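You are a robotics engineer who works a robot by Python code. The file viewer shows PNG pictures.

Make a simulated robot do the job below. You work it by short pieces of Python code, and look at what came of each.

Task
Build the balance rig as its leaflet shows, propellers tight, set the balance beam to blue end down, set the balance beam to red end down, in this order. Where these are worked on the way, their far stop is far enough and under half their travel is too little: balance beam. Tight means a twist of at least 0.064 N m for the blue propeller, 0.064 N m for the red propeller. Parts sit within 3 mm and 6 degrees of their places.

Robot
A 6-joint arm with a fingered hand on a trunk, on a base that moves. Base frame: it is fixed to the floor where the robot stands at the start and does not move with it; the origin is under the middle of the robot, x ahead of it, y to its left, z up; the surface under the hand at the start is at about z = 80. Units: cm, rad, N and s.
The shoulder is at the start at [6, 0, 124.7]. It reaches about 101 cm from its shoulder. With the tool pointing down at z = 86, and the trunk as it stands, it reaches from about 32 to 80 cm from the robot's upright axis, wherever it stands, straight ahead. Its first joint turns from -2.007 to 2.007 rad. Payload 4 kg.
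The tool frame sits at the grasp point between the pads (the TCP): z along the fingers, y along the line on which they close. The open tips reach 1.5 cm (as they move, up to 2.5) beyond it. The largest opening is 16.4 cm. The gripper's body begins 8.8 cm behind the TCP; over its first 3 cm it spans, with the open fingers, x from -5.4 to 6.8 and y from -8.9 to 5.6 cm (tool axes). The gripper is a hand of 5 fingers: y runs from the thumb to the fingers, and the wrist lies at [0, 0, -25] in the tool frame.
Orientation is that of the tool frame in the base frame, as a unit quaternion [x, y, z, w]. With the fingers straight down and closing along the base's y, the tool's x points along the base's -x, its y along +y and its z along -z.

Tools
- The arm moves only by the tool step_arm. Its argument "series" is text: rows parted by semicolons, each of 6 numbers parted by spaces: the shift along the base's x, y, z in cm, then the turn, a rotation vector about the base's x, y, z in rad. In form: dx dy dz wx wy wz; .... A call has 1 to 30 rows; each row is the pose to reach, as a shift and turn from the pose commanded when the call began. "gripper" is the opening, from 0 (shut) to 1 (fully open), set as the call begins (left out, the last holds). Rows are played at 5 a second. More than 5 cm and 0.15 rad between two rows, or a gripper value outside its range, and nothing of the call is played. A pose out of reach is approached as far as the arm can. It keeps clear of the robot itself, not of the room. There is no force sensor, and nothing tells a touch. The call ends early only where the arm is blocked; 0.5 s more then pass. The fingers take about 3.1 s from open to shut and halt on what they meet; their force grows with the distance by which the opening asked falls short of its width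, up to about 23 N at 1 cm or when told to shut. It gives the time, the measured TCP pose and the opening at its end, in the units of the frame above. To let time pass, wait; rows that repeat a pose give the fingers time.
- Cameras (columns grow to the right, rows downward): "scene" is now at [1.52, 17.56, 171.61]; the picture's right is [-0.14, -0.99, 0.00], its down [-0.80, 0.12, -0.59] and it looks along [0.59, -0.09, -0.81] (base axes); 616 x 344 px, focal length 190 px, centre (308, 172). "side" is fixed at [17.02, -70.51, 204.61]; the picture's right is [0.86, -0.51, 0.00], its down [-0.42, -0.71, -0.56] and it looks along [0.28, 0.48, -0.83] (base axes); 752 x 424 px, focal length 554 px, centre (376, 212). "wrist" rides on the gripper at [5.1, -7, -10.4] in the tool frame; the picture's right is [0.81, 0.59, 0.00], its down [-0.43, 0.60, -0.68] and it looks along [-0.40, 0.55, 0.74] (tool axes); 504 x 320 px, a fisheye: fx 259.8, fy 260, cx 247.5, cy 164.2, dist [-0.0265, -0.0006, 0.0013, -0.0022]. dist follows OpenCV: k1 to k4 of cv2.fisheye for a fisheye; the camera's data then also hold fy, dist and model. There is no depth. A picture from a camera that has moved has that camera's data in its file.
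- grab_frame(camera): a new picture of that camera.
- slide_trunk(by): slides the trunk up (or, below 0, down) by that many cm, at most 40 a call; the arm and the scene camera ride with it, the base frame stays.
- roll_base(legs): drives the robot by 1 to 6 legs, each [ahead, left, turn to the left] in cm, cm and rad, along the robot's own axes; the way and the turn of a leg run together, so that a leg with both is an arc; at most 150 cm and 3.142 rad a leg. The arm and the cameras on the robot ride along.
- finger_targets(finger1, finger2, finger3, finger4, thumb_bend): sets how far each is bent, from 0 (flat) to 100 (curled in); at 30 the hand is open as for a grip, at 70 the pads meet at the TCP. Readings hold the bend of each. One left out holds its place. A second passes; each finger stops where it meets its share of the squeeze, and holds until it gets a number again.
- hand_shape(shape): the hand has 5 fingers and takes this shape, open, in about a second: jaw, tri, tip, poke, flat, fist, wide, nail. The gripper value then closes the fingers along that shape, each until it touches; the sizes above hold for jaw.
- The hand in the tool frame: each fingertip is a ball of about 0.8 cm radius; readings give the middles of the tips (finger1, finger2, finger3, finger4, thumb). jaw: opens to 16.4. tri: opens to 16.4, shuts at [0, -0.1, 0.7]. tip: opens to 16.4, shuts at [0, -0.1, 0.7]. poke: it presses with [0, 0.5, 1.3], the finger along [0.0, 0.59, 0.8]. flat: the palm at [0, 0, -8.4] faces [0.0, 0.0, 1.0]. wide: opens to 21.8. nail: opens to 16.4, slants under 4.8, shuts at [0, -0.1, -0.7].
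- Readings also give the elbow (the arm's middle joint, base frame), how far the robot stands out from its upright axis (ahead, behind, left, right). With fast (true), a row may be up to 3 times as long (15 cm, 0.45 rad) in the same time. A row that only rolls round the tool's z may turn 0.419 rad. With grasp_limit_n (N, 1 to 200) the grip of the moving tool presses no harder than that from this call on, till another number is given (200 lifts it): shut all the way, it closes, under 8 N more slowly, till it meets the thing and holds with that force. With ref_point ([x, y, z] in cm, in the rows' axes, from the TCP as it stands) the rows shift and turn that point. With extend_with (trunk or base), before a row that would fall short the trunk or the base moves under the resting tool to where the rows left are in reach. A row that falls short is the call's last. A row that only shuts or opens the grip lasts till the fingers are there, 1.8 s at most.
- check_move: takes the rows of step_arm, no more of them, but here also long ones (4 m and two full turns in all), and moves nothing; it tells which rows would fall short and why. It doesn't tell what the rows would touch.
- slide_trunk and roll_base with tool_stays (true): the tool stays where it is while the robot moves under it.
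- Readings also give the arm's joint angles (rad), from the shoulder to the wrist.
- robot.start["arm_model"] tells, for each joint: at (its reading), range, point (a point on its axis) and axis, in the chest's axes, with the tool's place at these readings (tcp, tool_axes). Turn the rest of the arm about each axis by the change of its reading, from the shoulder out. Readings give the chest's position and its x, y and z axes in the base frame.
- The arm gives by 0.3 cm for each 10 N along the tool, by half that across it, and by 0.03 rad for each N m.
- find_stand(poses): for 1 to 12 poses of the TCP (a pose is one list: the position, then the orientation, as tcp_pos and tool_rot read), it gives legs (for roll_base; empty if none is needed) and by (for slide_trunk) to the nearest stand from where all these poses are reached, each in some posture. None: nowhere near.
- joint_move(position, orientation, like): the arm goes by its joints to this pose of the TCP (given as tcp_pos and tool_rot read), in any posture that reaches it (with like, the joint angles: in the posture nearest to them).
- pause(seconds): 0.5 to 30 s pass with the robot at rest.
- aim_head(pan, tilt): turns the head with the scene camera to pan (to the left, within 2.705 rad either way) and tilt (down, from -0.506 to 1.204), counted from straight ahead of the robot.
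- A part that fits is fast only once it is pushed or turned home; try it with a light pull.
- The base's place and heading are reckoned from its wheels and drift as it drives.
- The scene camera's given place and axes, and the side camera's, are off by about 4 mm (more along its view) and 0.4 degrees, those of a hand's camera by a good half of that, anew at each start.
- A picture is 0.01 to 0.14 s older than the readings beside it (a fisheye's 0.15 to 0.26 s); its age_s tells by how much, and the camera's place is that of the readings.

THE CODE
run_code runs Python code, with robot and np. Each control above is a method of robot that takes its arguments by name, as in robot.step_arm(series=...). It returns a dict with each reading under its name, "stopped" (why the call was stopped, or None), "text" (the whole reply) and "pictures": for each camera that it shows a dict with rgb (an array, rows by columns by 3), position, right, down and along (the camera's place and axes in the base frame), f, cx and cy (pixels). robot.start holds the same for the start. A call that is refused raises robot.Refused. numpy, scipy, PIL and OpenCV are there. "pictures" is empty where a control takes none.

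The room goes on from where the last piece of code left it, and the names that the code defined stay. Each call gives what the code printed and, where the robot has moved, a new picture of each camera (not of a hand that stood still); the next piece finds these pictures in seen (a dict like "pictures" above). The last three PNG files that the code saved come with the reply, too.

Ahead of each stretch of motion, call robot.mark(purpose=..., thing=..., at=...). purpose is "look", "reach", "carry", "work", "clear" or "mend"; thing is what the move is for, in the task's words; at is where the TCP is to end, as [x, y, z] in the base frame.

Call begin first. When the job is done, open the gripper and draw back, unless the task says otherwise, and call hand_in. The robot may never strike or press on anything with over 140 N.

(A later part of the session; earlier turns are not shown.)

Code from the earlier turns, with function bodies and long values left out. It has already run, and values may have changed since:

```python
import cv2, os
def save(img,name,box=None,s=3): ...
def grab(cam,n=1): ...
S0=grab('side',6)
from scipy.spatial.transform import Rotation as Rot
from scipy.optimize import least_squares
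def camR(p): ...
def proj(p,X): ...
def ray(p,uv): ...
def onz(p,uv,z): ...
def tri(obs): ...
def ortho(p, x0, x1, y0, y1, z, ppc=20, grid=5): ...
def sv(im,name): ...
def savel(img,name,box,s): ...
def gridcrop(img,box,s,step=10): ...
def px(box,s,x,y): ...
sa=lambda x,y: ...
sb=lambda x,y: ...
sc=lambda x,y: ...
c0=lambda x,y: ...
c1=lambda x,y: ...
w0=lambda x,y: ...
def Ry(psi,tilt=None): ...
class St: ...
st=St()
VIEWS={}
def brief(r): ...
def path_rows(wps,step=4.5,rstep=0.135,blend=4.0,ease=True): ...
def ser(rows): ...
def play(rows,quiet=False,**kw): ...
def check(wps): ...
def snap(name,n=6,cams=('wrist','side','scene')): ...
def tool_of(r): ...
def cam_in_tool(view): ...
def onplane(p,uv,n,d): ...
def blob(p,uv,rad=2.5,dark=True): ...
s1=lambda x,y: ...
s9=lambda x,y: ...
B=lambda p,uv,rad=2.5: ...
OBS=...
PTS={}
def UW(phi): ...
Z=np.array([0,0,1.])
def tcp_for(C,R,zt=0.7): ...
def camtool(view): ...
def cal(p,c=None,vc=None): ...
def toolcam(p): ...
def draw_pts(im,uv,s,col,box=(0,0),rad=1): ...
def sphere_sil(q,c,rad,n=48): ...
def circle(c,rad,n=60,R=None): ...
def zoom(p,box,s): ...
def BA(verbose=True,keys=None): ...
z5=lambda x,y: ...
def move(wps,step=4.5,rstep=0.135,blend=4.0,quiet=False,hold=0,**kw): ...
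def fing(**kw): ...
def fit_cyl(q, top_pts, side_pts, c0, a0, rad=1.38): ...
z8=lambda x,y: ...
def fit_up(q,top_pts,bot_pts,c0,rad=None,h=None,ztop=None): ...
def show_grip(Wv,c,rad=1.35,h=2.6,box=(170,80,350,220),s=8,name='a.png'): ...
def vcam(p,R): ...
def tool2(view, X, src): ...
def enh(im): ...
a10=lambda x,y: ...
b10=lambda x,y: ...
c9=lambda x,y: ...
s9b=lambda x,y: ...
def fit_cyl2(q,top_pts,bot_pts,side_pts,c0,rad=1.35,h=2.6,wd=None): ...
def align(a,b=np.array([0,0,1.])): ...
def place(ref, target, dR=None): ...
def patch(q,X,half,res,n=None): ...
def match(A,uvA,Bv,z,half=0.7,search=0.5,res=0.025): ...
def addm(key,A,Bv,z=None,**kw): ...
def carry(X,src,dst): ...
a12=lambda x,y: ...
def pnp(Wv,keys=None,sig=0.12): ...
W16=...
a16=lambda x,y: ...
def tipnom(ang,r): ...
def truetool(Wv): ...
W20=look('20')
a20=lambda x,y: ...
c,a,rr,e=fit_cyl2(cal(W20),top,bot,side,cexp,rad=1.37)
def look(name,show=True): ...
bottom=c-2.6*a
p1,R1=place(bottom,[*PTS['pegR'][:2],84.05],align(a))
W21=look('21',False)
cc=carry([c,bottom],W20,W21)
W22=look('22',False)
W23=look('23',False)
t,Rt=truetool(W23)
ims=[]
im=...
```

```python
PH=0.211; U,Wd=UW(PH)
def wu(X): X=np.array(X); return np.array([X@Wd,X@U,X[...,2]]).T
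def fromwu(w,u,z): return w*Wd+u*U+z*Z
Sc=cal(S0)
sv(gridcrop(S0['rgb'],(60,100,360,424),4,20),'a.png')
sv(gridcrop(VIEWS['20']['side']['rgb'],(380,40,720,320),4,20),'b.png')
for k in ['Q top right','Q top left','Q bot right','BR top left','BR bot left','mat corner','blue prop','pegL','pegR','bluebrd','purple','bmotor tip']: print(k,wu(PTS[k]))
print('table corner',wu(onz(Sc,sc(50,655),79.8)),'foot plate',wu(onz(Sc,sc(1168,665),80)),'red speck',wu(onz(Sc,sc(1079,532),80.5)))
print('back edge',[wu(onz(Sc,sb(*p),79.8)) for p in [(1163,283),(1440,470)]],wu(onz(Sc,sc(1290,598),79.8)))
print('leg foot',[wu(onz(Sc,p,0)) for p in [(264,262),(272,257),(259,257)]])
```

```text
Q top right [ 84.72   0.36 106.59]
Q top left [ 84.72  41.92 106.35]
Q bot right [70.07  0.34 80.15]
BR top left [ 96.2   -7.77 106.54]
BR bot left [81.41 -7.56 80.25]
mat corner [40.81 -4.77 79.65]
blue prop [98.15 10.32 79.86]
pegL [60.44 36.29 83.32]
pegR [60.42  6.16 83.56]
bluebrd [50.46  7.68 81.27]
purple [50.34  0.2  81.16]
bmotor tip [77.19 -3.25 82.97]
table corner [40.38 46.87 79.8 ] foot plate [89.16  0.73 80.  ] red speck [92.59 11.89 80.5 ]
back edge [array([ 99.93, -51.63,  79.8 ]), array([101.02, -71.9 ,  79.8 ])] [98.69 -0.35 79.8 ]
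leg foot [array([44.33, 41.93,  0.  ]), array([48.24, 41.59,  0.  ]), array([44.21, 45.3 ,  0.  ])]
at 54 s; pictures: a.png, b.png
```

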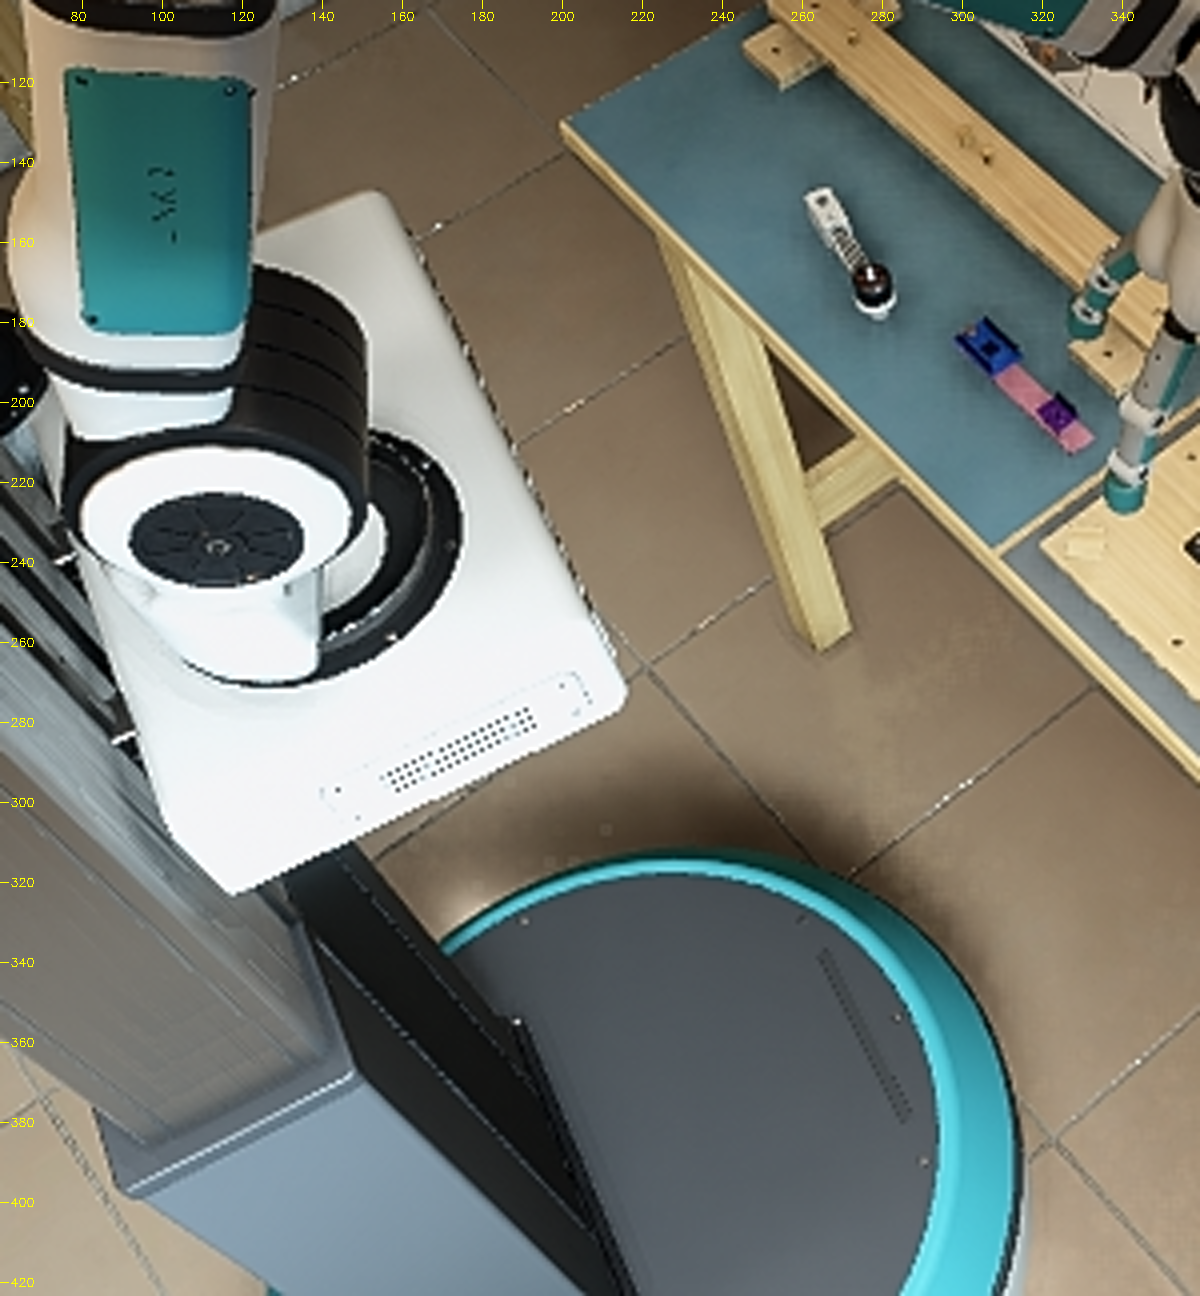

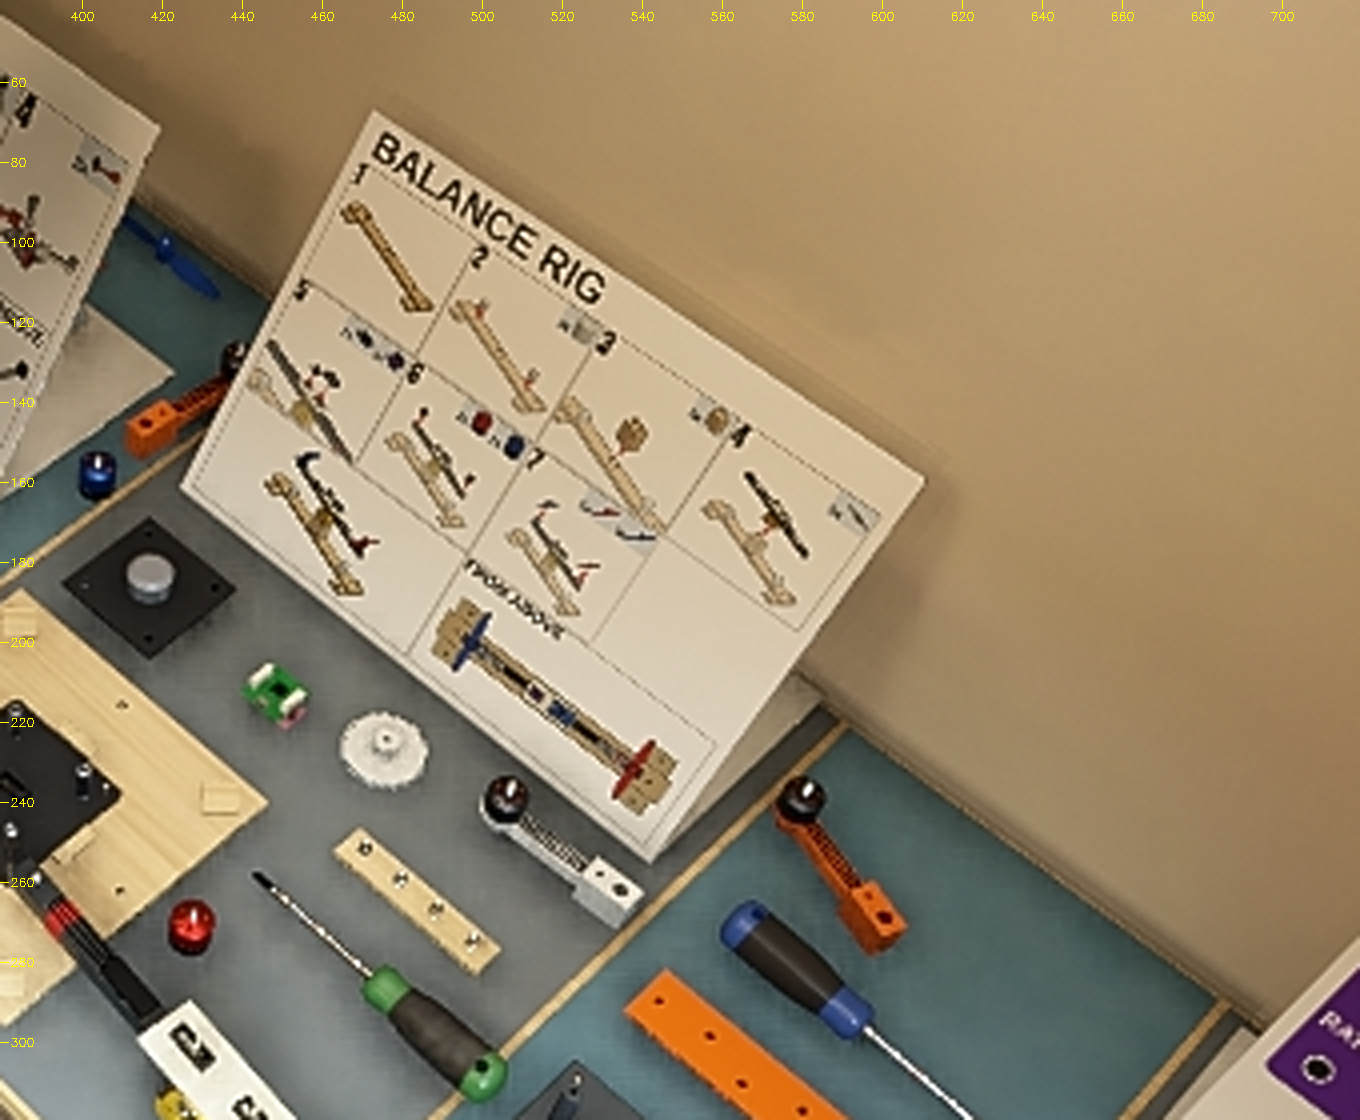

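```python
qt=cal(toolcam(W16),vc=np.zeros(6))
for nm,uv,off in [('PIP3.1',(443,284),.95),('DIP3.1',(604,292),.85),('PIP1.8',(520,338),.95),('DIP1.8',(658,345),.85),('PIP5.4',(345,225),.95),('DIP5.4',(513,203),.85),('PIP9',(330,220),.95),('DIP9',(373,62),.85)]:
    print(nm,onplane(qt,w0(*uv),[1,0,0],off))
AM=robot.start['arm_model']
def fk(qj,chest=None):
    pts=[np.array(p,float) for p in AM['point']]+[np.array(AM['tcp'],float)]; axs=[np.array(a_,float) for a_ in AM['axis']]; Rt=np.array(AM['tool_axes'],float).T
    for i in range(7):
        if np.linalg.norm(axs[i])<0.5: continue
        Rr=Rot.from_rotvec(axs[i]/np.linalg.norm(axs[i])*(qj[i]-AM['at'][i]))
        for j in range(i+1,8): pts[j]=pts[i]+Rr.apply(pts[j]-pts[i])
        for j in range(i+1,7): axs[j]=Rr.apply(axs[j])
        Rt=Rr.as_matrix()@Rt
    return np.array(pts),axs,Rt
def ik(p,R,chest,q0,head=0.0):
    Rh=Rot.from_rotvec([0,0,-head]); pl=Rh.apply(np.array(p)-chest); Rl=Rh*R; idx=[0,1,3,4,5,6]
    def f(x):
        qj=np.zeros(7); qj[idx]=x; pts,axs,Rt=fk(qj)
        return np.r_[pts[7]-pl,25*(Rot.from_matrix(Rt)*Rl.inv()).as_rotvec()]
    s=least_squares(f,np.array(q0)[idx]); qj=np.zeros(7); qj[idx]=s.x; pts,axs,Rt=fk(qj)
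    ok=np.abs(s.fun).max()<0.2 and all(AM['range'][i][0]<=qj[i]<=AM['range'][i][1] for i in idx)
    return qj,ok,Rh.inv().apply(pts)+chest,Rh.inv().apply(np.array(axs))
print(fk(st.last['joint angles'])[0][7]+st.last['chest position'],st.last['tcp_pos'])
```

```text
PIP3.1 [ 0.95 -5.99 -4.03]
DIP3.1 [ 0.85 -4.06 -1.28]
PIP1.8 [ 0.95 -4.96 -3.75]
DIP1.8 [ 0.85 -2.91 -1.18]
PIP5.4 [ 0.95 -7.13 -4.48]
DIP5.4 [ 0.85 -5.84 -1.42]
PIP9 [ 0.95 -7.27 -4.58]
DIP9 [ 0.85 -8.51 -1.5 ]
[58.42 18.52 85.36] [58.33, 18.6, 85.22]
at 54 s; pictures: none, as the robot has not moved
```

```python
FANG=[-18,54,126,198,270]
def finger_pts(r):
    T_=[0.8,1.8,3.1,5.4,9,11.4]
    return [(4.3,-9.3,1.25),(np.interp(r,T_,[4.1,4.96,6.0,7.13,7.27,7.6]),np.interp(r,T_,[-3.7,-3.75,-4.0,-4.5,-4.55,-4.5]),1.2),
            (np.interp(r,T_,[2.0,2.9,4.06,5.84,8.5,9.7]),np.interp(r,T_,[-1.15,-1.2,-1.3,-1.45,-1.5,-2.6]),1.0),(r,np.interp(r,[9,11.4],[0.7,-0.9]),0.92)]
def hand_spheres(p,R,rs):
    L=[]
    for ang,r_ in zip(FANG,rs):
        fp=np.array(finger_pts(r_)); d=np.array([np.cos(np.radians(ang)),np.sin(np.radians(ang))])
        for i in range(3):
            for t_ in np.linspace(0,1,5):
                x=fp[i]*(1-t_)+fp[i+1]*t_; L.append([*(d*x[0]),x[1],x[2]])
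        for zz in (-10.3,-12.5): L.append([*(d*3.7),zz,2.1])
    L+=[[0,0,-14.5,4.6],[0,0,-18,4.2],[0,0,-21,4.6],[5.4,-7.4,-11.1,1.9],[4,-5.5,-13,1.3]]
    L=np.array(L); return np.c_[np.array(p)+R.apply(L[:,:3]),L[:,3]]
def arm_spheres(pts,axs):
    L=[[*(pts[5]+axs[5]*k),5.0] for k in(-2.2,0,2.2)]
    for d in np.arange(4,36,2.0): L.append([*(pts[5]-axs[4]*d),5.2 if d<25 else 6])
    L.append([*pts[3],8]); return np.array(L)
ENV={'quad':(70.1,80.15,84.8,106.6,0.3,42.1),'rig':(81.4,80.2,96.2,106.6,-49.6,-7.6)}; WALL=101.2
def clearance(Sp,shift=np.zeros(3)):
    X=wu(Sp[:,:3]-shift); out={'wall':(WALL-X[:,0]-Sp[:,3]).min(),'table':(X[:,2]-79.85-Sp[:,3]).min()}
    for k,(w_0,z_0,w_1,z_1,u_0,u_1) in ENV.items():
        d=np.array([w_1-w_0,z_1-z_0]); t_=np.clip((X[:,[0,2]]-[w_0,z_0])@d/(d@d),0,1)
        C_=np.c_[w_0+t_*d[0],np.clip(X[:,1],u_0,u_1),z_0+t_*d[1]]; out[k]=(np.linalg.norm(X-C_,axis=1)-Sp[:,3]).min()
    return {k:round(float(x),1) for k,x in out.items()}
def leaf(x,y): # rectified 1500x1150 -> base
    t_=y/1150; return fromwu(96.2+(81.4-96.2)*t_,-7.7-41.8*x/1500,106.55+(80.25-106.55)*t_)
LP=[leaf(930,290),leaf(930,380),leaf(1075,155),leaf(1290,320),leaf(850,580),leaf(1010,650),leaf(200,660),leaf(570,620)]
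rs=[11.4,3,3,3,3]
for tilt,w_,u_,z_ in [(45,86,-33,103),(45,85,-33,102),(50,86,-33,102.5),(55,86,-33,101.5),(55,86.5,-33,102.5)]:
    R=Ry(PH-np.radians(54),-U*np.radians(tilt)); p=fromwu(w_,u_,z_); q=vcam(p,R)
    qj,ok,pts,axs=ik(p,R,np.array(st.last['chest position']),st.last['joint angles'])
    print(tilt,w_,z_,clearance(hand_spheres(p,R,rs)),ok,qj,np.round(proj(q,LP)).astype(int).tolist(),np.linalg.norm(q['position']-LP[0]).round(1))
```

```text
45 86 103 {'wall': 11.7, 'table': 16.3, 'quad': 25.7, 'rig': 4.7} True [ 0.26  1.08  0.    1.02  0.84  0.45 -1.76] [[237, 118], [237, 89], [191, 159], [121, 113], [267, 22], [206, -1], [456, 34], [366, 19]] 20.6
45 85 102 {'wall': 12.7, 'table': 15.3, 'quad': 25.7, 'rig': 5.1} True [ 0.27  1.07  0.    1.07  0.9   0.43 -1.84] [[238, 133], [237, 105], [193, 171], [125, 127], [267, 39], [207, 17], [453, 47], [364, 35]] 21.4
50 86 102.5 {'wall': 11.8, 'table': 15.2, 'quad': 25.7, 'rig': 4.7} True [ 0.27  1.07  0.    1.09 -1.97 -0.39  1.05] [[237, 117], [237, 88], [191, 156], [119, 112], [268, 19], [204, -5], [463, 34], [371, 17]] 20.3
55 86 101.5 {'wall': 12.0, 'table': 13.7, 'quad': 25.7, 'rig': 4.5} True [ 0.28  1.09  0.    1.15 -1.59 -0.4   0.67] [[237, 122], [237, 94], [191, 159], [117, 117], [269, 23], [201, -1], [471, 40], [378, 22]] 20.1
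55 86.5 102.5 {'wall': 11.5, 'table': 14.7, 'quad': 25.7, 'rig': 4.5} True [ 0.28  1.08  0.    1.13 -1.65 -0.39  0.73] [[237, 109], [236, 79], [190, 148], [115, 105], [270, 8], [201, -17], [472, 28], [379, 8]] 19.7
at 54 s; pictures: none, as the robot has not moved
```

```python
def hand_mask(rs):
    Sp=hand_spheres(np.zeros(3),Rot.identity(),rs); m=np.zeros((320,504),np.uint8); qt=cal(toolcam(W16),vc=np.zeros(6))
    for s_ in Sp[:-5]:
        if np.linalg.norm(s_[:3]-qt['position'])>s_[3]+0.3: cv2.fillPoly(m,[np.round(sphere_sil(qt,s_[:3],s_[3])).astype(np.int32)],1)
    m[275:]=1; yy,xx=np.mgrid[:320,:504]; m[np.hypot(xx-248,yy-164)>262]=1; m[0]=1;m[:,0]=1;m[:,-1]=1
    return cv2.distanceTransform(1-m,cv2.DIST_L2,3)
DM=hand_mask(rs)
def vis(q,X,DM):
    uv=proj(q,X); ok=(uv[:,0]>0)&(uv[:,0]<503)&(uv[:,1]>0)&(uv[:,1]<319); d=np.zeros(len(uv))
    d[ok]=DM[uv[ok,1].astype(int),uv[ok,0].astype(int)]; return d,uv
rng=np.random.default_rng(0); best=[]
LPa=np.array(LP[:6]); nrm=-0.871*Wd+0.49*Z
for it in range(6000):
    psi=rng.uniform(-1.3,0.2); tilt=rng.uniform(5,35); R=Ry(psi,-U*np.radians(tilt)); p=fromwu(rng.uniform(78,92),rng.uniform(-42,-22),rng.uniform(94,108))
    q=vcam(p,R); d,uv=vis(q,LPa,DM)
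    if (d[[0,1,4,5]]<9).any(): continue
    if clearance(hand_spheres(p,R,rs))['rig']<3: continue
    dd=LPa-q['position']; L=np.linalg.norm(dd,axis=1); res=260/L*np.sqrt(np.abs(dd@nrm)/L)
    best.append((res[[0,1,4,5]].mean()+0.15*res[3]*(d[3]>6)+0.1*res[2]*(d[2]>5),psi,tilt,wu(p),d.round(0),res.round(1)))
best.sort(key=lambda x:-x[0])
for b in best[:6]:
    R=Ry(b[1],-U*np.radians(b[2])); print(b,ik(fromwu(*b[3]),R,np.array(st.last['chest position']),st.last['joint angles'])[:2])
```

```text
(np.float64(14.23215038718635), -1.003936886765375, 32.69331399333922, array([ 86.94, -37.86, 102.12]), array([13., 41., 11.,  0., 25., 15.]), array([13.2, 13.5, 12.3, 11.8, 12.7, 12.6])) (array([ 0.29,  1.48,  0.  ,  0.21,  0.32,  0.95, -0.97]), np.False_)
(np.float64(13.364974729347056), -0.624167212979766, 27.010063918826646, array([ 85.87, -34.23, 102.24]), array([ 9., 30.,  5.,  0., 62., 36.]), array([12.5, 12.7, 11.8, 11.2, 11.9, 11.7])) (array([ 0.24,  1.38,  0.  ,  0.36,  0.24,  0.99, -1.27]), True)
(np.float64(13.075334067616915), -0.6996688317083288, 21.443719322434745, array([ 85.46, -40.86, 104.82]), array([16., 27., 11.,  6., 15., 38.]), array([10.8, 10.7, 11.4, 11.5,  9.5,  9.8])) (array([ 0.3 ,  1.43,  0.  ,  0.21,  0.2 ,  1.1 , -1.22]), np.False_)
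(np.float64(13.065854081738141), -1.1866616011418798, 16.800098721782966, array([ 86.54, -37.91, 103.48]), array([21., 41.,  8.,  0., 33., 35.]), array([13. , 12.6, 12.7, 11. , 11.1, 10.5])) (array([ 0.25,  1.44,  0.  ,  0.21,  0.14,  1.12, -0.66]), np.False_)
(np.float64(13.01840182835958), -1.2945878288635166, 30.198686715155823, array([ 84.19, -37.63, 103.45]), array([30., 49.,  0.,  6., 24., 31.]), array([11.9, 11.9, 11.1, 10.1, 11.3, 10.8])) (array([ 0.3 ,  1.26,  0.  ,  0.57,  0.32,  0.87, -0.73]), True)
(np.float64(12.877771732136754), -0.22071913528956233, 23.726968915823974, array([ 88.81, -38.81, 107.24]), array([22., 48., 23., 32., 22., 15.]), array([10.9, 10.5, 12.4, 12.4,  8.7,  9. ])) (array([ 0.26,  1.41,  0.  ,  0.21,  0.2 ,  1.05, -1.66]), np.False_)
at 54 s; pictures: none, as the robot has not moved
```

```python
def path_check(wps,rs,chest=None,q0=None,shift=np.zeros(3),head=0.0,extra=None,**kw):
    rows=path_rows(wps,**kw); chest=np.array(st.last['chest position']) if chest is None else chest; qj=np.array(st.last['joint angles']) if q0 is None else q0
    mh={}; ma={}; allok=True; Q=[]
    for p,R in rows:
        qj,ok,pts,axs=ik(p,R,chest,qj,head); allok&=ok; Q.append(qj)
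        Sp=hand_spheres(p,R,rs)
        if extra is not None: Sp=np.vstack([Sp,np.c_[p+R.apply(extra[:,:3]),extra[:,3]]])
        for k,x in clearance(Sp,shift).items(): mh[k]=min(mh.get(k,99),x)
        for k,x in clearance(arm_spheres(pts,axs),shift).items(): ma[k]=min(ma.get(k,99),x)
    Q=np.array(Q); print(len(rows),'rows; ik ok',allok,'hand',mh,'arm',ma,'\n  q end',qj,'qmin',Q.min(0),'qmax',Q.max(0))
RL=Ry(-0.624,-U*np.radians(27)); pL=fromwu(85.6,-33.6,102.2)
wps=[(st.p+[1,0,7],st.R),(fromwu(70,-22,100),Ry(-0.45,-U*np.radians(10))),(pL,RL)]
path_check(wps,[3]*5)
robot.mark(purpose="clear",thing="second stop",at=list(np.round(st.p+[1,0,7],1)))
fing(finger1=45,finger2=59,finger3=59,finger4=60,thumb_bend=59)
```

```text
14 rows; ik ok True hand {'wall': 11.0, 'table': 5.2, 'quad': 6.1, 'rig': 3.9} arm {'wall': 20.9, 'table': 26.3, 'quad': 11.1, 'rig': 22.9} 
  q end [ 0.23  1.32  0.    0.48  0.25  0.93 -1.29] qmin [-0.32  0.82  0.    0.48  0.03  0.77 -1.33] qmax [ 0.23  1.32  0.    1.45  0.25  1.08 -1.18]
t 55.4 tcp [58.34, 18.75, 85.15] rot [0.058, 0.987, -0.027, -0.147] open 5.71 stopped None
  err [-0.13  0.08  0.07] rot err(mrad) [-1.01 -0.75 -4.5 ] joints [-0.316, 1.096, 0.0, 1.339, 0.068, 0.998, -1.183]
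  bend [37.0, 59.0, 59.0, 60.0, 59.0] tips [[7.2, -2.23, 0.88], [1.69, 2.47, 0.67], [-1.86, 2.55, 0.68], [-2.69, -0.91, 0.77], [-0.07, -3.1, 0.66]]
at 55 s; pictures: scene, wrist, side
```

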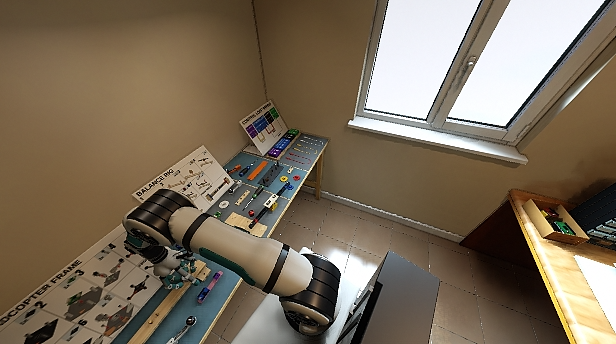

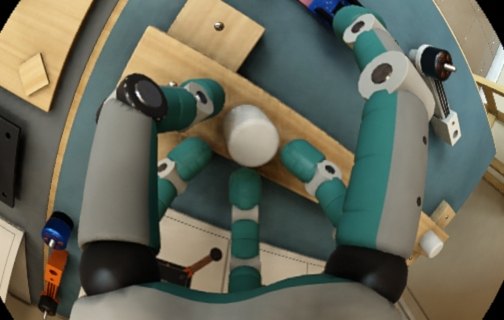

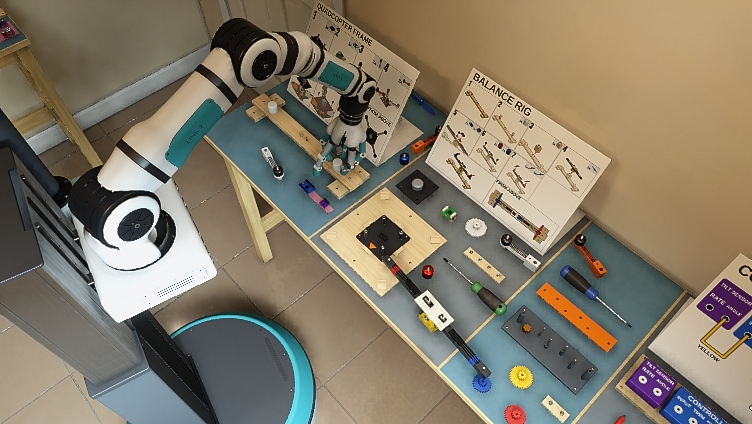

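```python
robot.mark(purpose="look",thing="leaflet of the balance rig",at=list(np.round(pL,1)))
r=move(wps,hold=2)
W24=look('24'); 
ims=[robot.grab_frame(camera='wrist')['pictures']['wrist']['rgb'].astype(np.float32) for i in range(24)]
W24['rgb']=np.clip(np.mean(ims,0)+0.5,0,255).astype(np.uint8)
def leafview(Wv,x0,x1,y0,y1,s):
    xs=np.arange(x0,x1,1/s); ys=np.arange(y0,y1,1/s); Xg,Yg=np.meshgrid(xs,ys); t_=Yg.ravel()/1150
    P3=np.outer(96.2+(81.4-96.2)*t_,Wd)+np.outer(-7.7-41.8*Xg.ravel()/1500,U)+np.outer(106.55+(80.25-106.55)*t_,Z)
    uv=proj(cal(Wv),P3).astype(np.float32)
    return cv2.remap(Wv['rgb'],uv[:,0].reshape(Xg.shape),uv[:,1].reshape(Xg.shape),cv2.INTER_LANCZOS4)
sv(leafview(W24,0,1500,0,1150,1),'a.png'); sv(leafview(W24,740,1130,200,790,2.4),'b.png')
```

```text
t 59.5 tcp [90.47, -14.95, 102.41] rot [0.298, 0.926, 0.116, 0.202] open 4.31 stopped None
  err [-0.27 -0.02  0.21] rot err(mrad) [-1.3   0.92  1.05] joints [0.232, 1.295, 0.0, 0.513, 0.248, 0.918, -1.29]
  bend [45.0, 59.0, 59.0, 60.0, 59.0] tips [[5.59, -1.79, 0.67], [1.69, 2.47, 0.67], [-1.86, 2.55, 0.68], [-2.69, -0.91, 0.77], [-0.07, -3.1, 0.66]]
camtool err [-0.17 -0.05  0.16] [-0.63  4.01  1.96]
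at 59 s; pictures: scene, wrist, side, w.png, a.png, b.png
```

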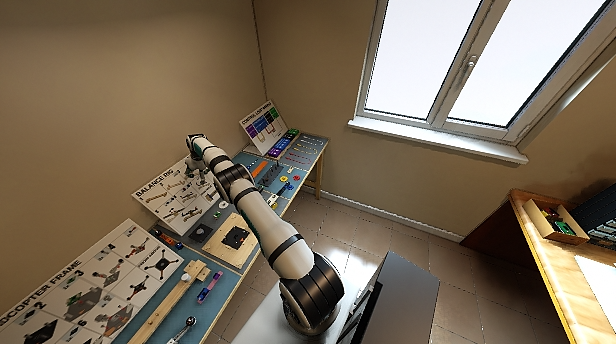

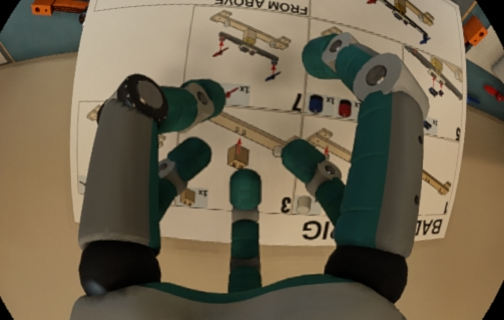

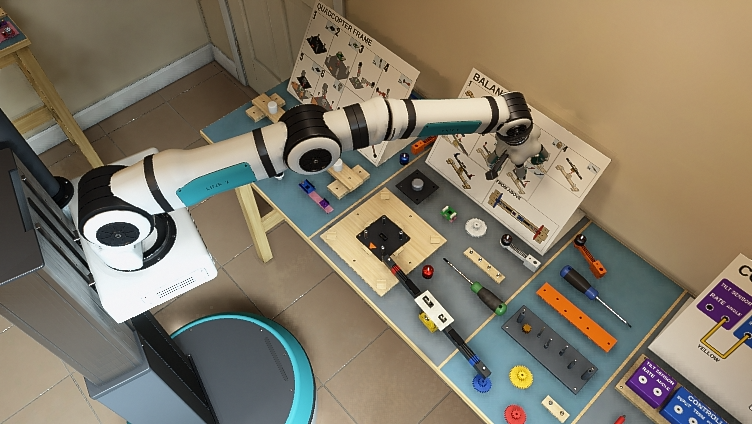

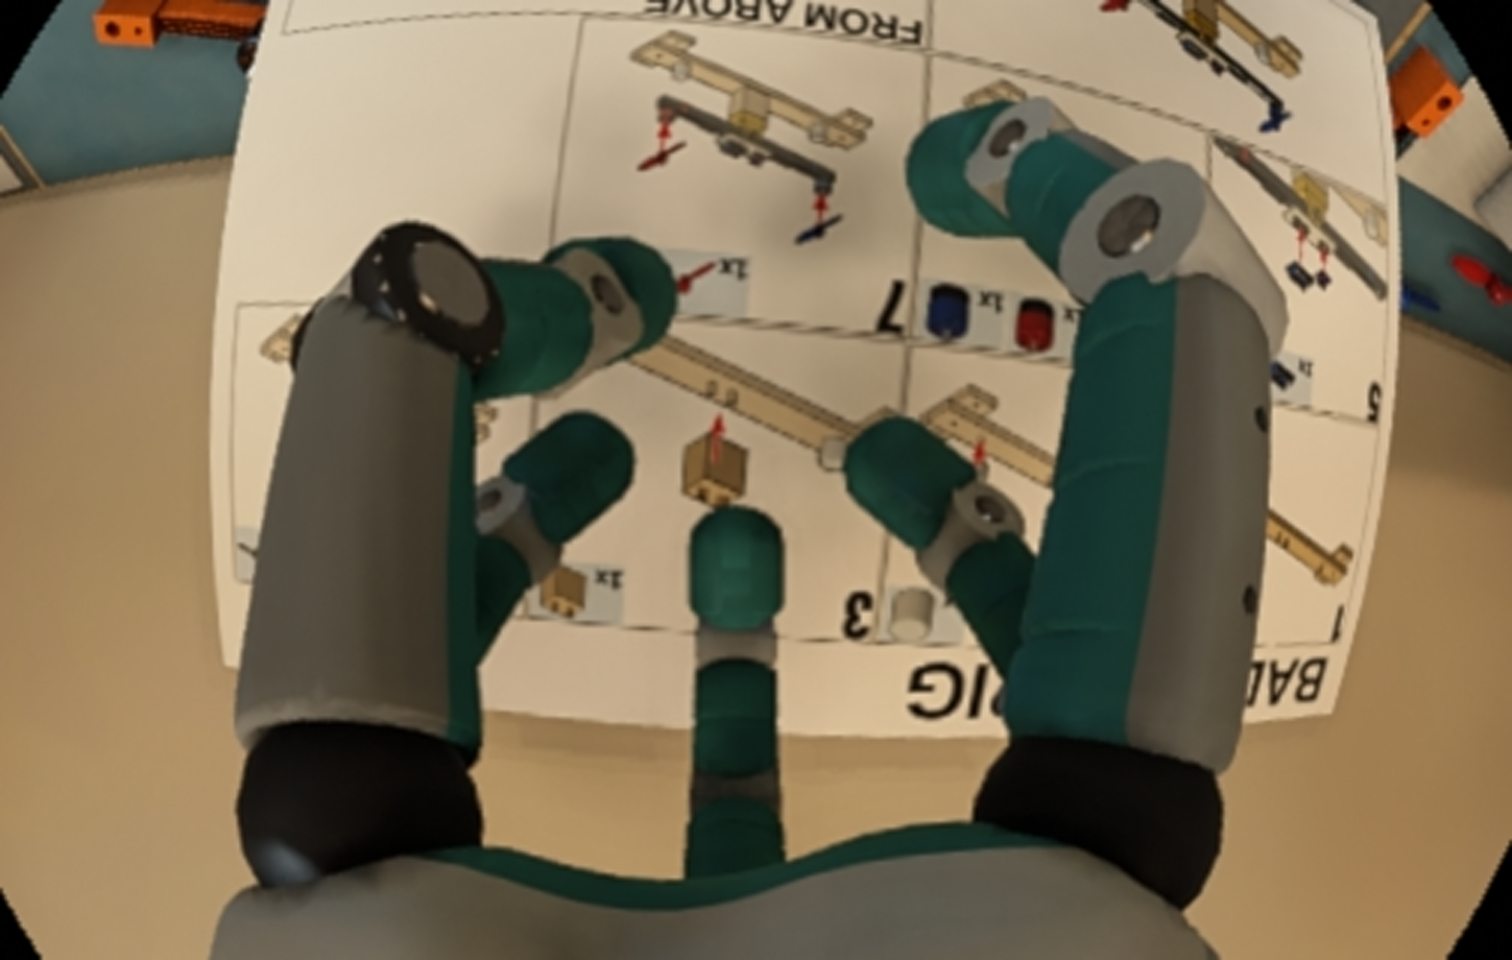

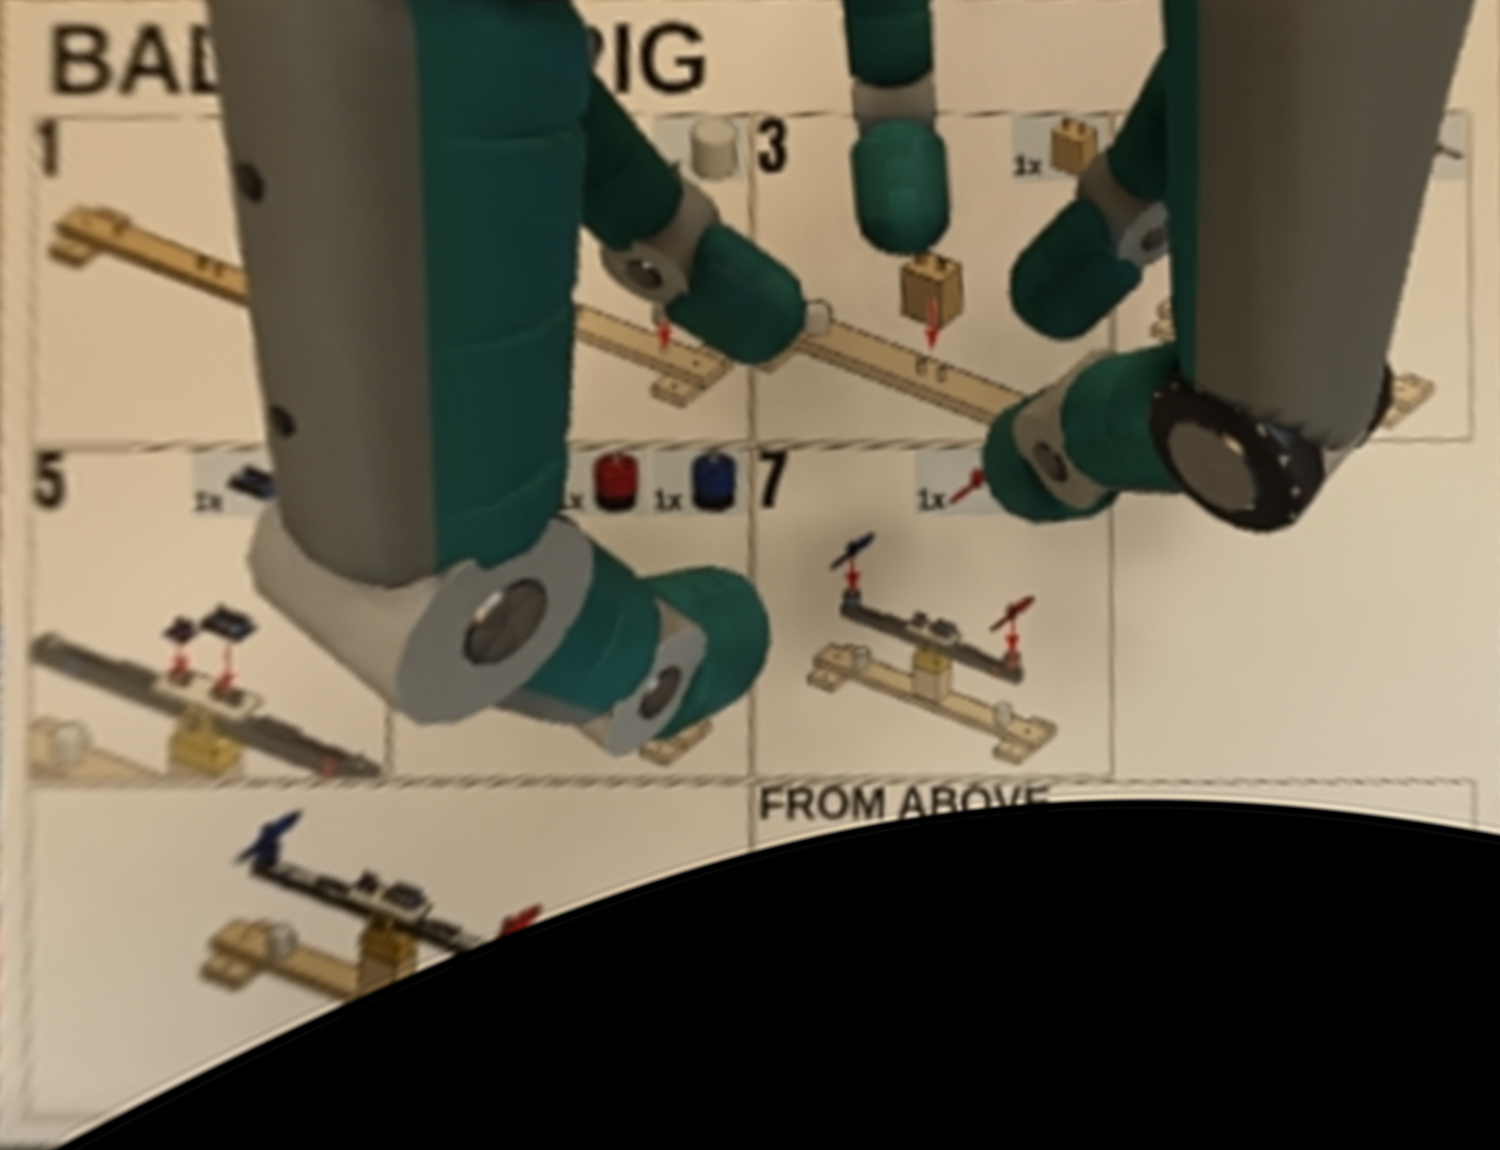

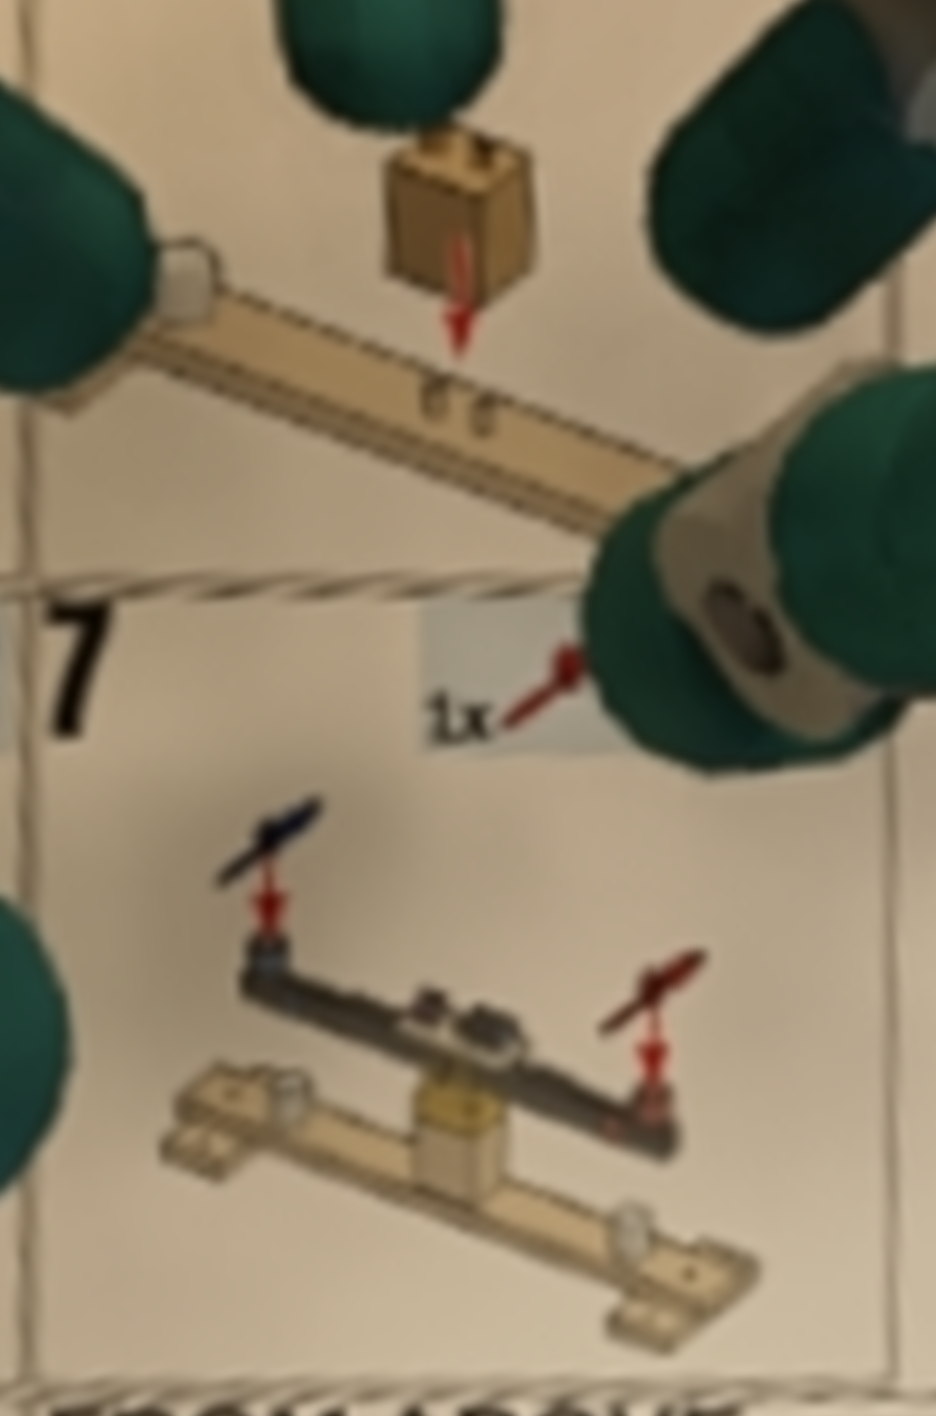

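```python
F24=np.mean(ims,0)
def sharp(F,s=0.8,n=15):
    from scipy.ndimage import gaussian_filter as gf
    e=F.copy()
    for i in range(n): e=e*gf(F/np.maximum(gf(e,(s,s,0)),1e-3),(s,s,0))
    return e
Fs=sharp(F24)
def cr(F,box,s):
    im=cv2.resize(F[box[1]:box[3],box[0]:box[2]].astype(np.float32),None,fx=s,fy=s,interpolation=cv2.INTER_LANCZOS4)[::-1,::-1]
    return enh(im)
sv(np.hstack([cr(Fs,(222,120,258,175),18),cr(Fs,(174,170,210,225),18)]),'a.png')
sv(cr(Fs,(415,165,455,200),24),'b.png')
```

```text
at 59 s; pictures: a.png, b.png
```

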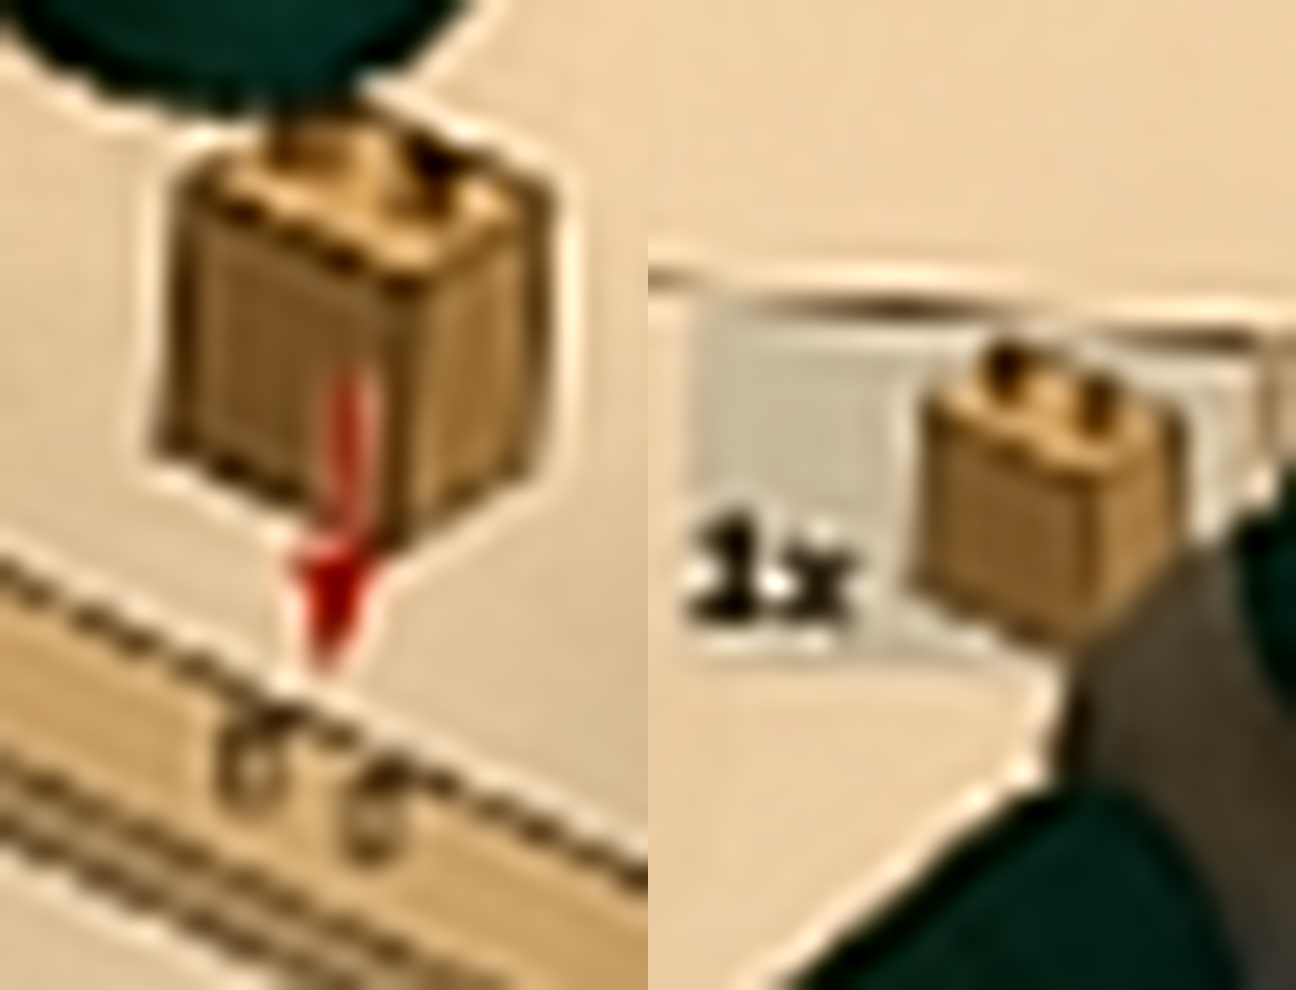

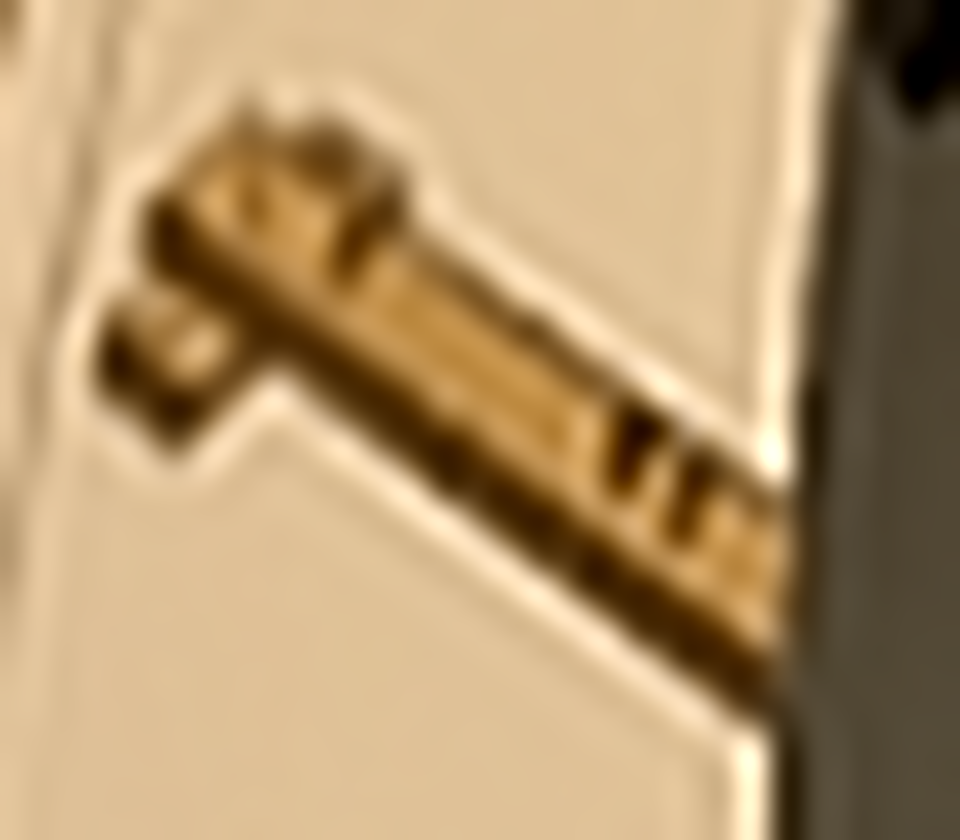

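```python
rs=[5.9,3,3,2.85,3.1]; DM=hand_mask(rs)
TG=np.array([fromwu(w_,u_,82) for u_ in (12,20,28,36,43) for w_ in (91,98)])
chest=np.array(st.last['chest position']); best=[]
for it in range(5000):
    psi=rng.uniform(-0.7,0.9); tilt=rng.uniform(15,45); side_=rng.uniform(0,30); R=Ry(psi,-U*np.radians(tilt)+Wd*np.radians(side_)); p=fromwu(rng.uniform(86,96),rng.uniform(-12,15),rng.uniform(109,122))
    q=vcam(p,R); d,uv=vis(q,TG,DM); cw=wu(q['position'])
    if (d<4).sum()>1: continue
    # sight lines over the leaflet top
    T_=wu(TG); f_=(84.8-cw[0])/(T_[:,0]-cw[0]); zc=cw[2]+f_*(T_[:,2]-cw[2]); uc=cw[1]+f_*(T_[:,1]-cw[1])
    if ((f_>0)&(zc<107)&(uc>0)).any(): continue
    cl=clearance(hand_spheres(p,R,rs))
    if min(cl.values())<3: continue
    if np.linalg.norm(p-R.apply([0,0,25])-chest-[5.9,0,0])>74.5: continue
    best.append((np.linalg.norm(TG-q['position'],axis=1).mean()+0.3*np.linalg.norm(p-st.p)+10*(R*st.R.inv()).magnitude(),psi,tilt,side_,wu(p),d.round(0),cl))
best.sort(key=lambda x:x[0])
for b in best[:5]:
    R=Ry(b[1],-U*np.radians(b[2])+Wd*np.radians(b[3])); print(b,ik(fromwu(*b[4]),R,chest,st.last['joint angles'])[:2])
```

```text
(np.float64(79.14824724136434), 0.7148489067430477, 19.320740033720593, 15.98279249381638, array([ 87.56,   0.08, 112.33]), array([15., 34.,  9., 41., 26., 36., 10., 25.,  0., 11.]), {'wall': 8.4, 'table': 28.4, 'quad': 3.6, 'rig': 9.0}) (array([-0.14,  1.09,  0.  ,  0.65,  0.33,  1.1 , -2.25]), True)
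(np.float64(81.24944383994082), 0.8819587601874064, 19.191216455371247, 21.293854265714987, array([ 86.72,  -3.67, 110.83]), array([19., 38., 26., 28., 37., 19., 18., 26.,  8., 29.]), {'wall': 9.5, 'table': 26.6, 'quad': 3.2, 'rig': 7.3}) (array([-0.06,  1.1 ,  0.  ,  0.69,  0.46,  1.12, -2.55]), True)
(np.float64(81.55722847500789), 0.6947521315594032, 17.86530668222663, 13.20845239668579, array([ 86.06,   2.46, 115.98]), array([23., 24., 12., 41., 23., 33., 20., 34.,  2., 19.]), {'wall': 9.7, 'table': 32.4, 'quad': 6.2, 'rig': 13.3}) (array([-0.19,  1.  ,  0.  ,  0.7 ,  0.26,  1.14, -2.15]), True)
at 59 s; pictures: none, as the robot has not moved
```

```python
RS=Ry(0.75,-U*np.radians(18)+Wd*np.radians(14)); pS=fromwu(86.5,1.5,114.5)
Rm=Rot.from_rotvec((RS*st.R.inv()).as_rotvec()*0.35)*st.R
wps=[(fromwu(83.5,-22,111),Rm),(pS,RS)]
path_check(wps,rs); print(vis(vcam(pS,RS),TG,DM)[0])
robot.mark(purpose="look",thing="tower and propellers behind the leaflet",at=list(np.round(pS,1)))
r=move(wps,hold=2); W25=look('25')
```

```text
11 rows; ik ok True hand {'wall': 9.4, 'table': 19.8, 'quad': 5.0, 'rig': 4.9} arm {'wall': 17.2, 'table': 40.4, 'quad': 26.7, 'rig': 24.1} 
  q end [-0.17  1.03  0.    0.68  0.28  1.13 -2.24] qmin [-0.17  0.93  0.    0.61  0.26  0.86 -2.24] qmax [ 0.22  1.23  0.    0.96  0.33  1.13 -1.36]
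[25.19 28.65 15.28 35.6  30.12 27.69 15.44 32.86  0.   21.46]
t 62.7 tcp [83.95, 19.72, 114.55] rot [-0.361, 0.912, 0.093, 0.172] open 4.31 stopped None
  err [-0.32  0.14  0.05] rot err(mrad) [-4.22  1.9   3.57] joints [-0.168, 1.011, 0.0, 0.712, 0.279, 1.126, -2.241]
  bend [45.0, 59.0, 59.0, 60.0, 59.0] tips [[5.59, -1.79, 0.67], [1.69, 2.47, 0.67], [-1.86, 2.55, 0.68], [-2.69, -0.91, 0.77], [-0.07, -3.1, 0.66]]
camtool err [-0.3   0.07  0.08] [-6.63  2.03  5.73]
at 63 s; pictures: scene, wrist, side, w.png
```

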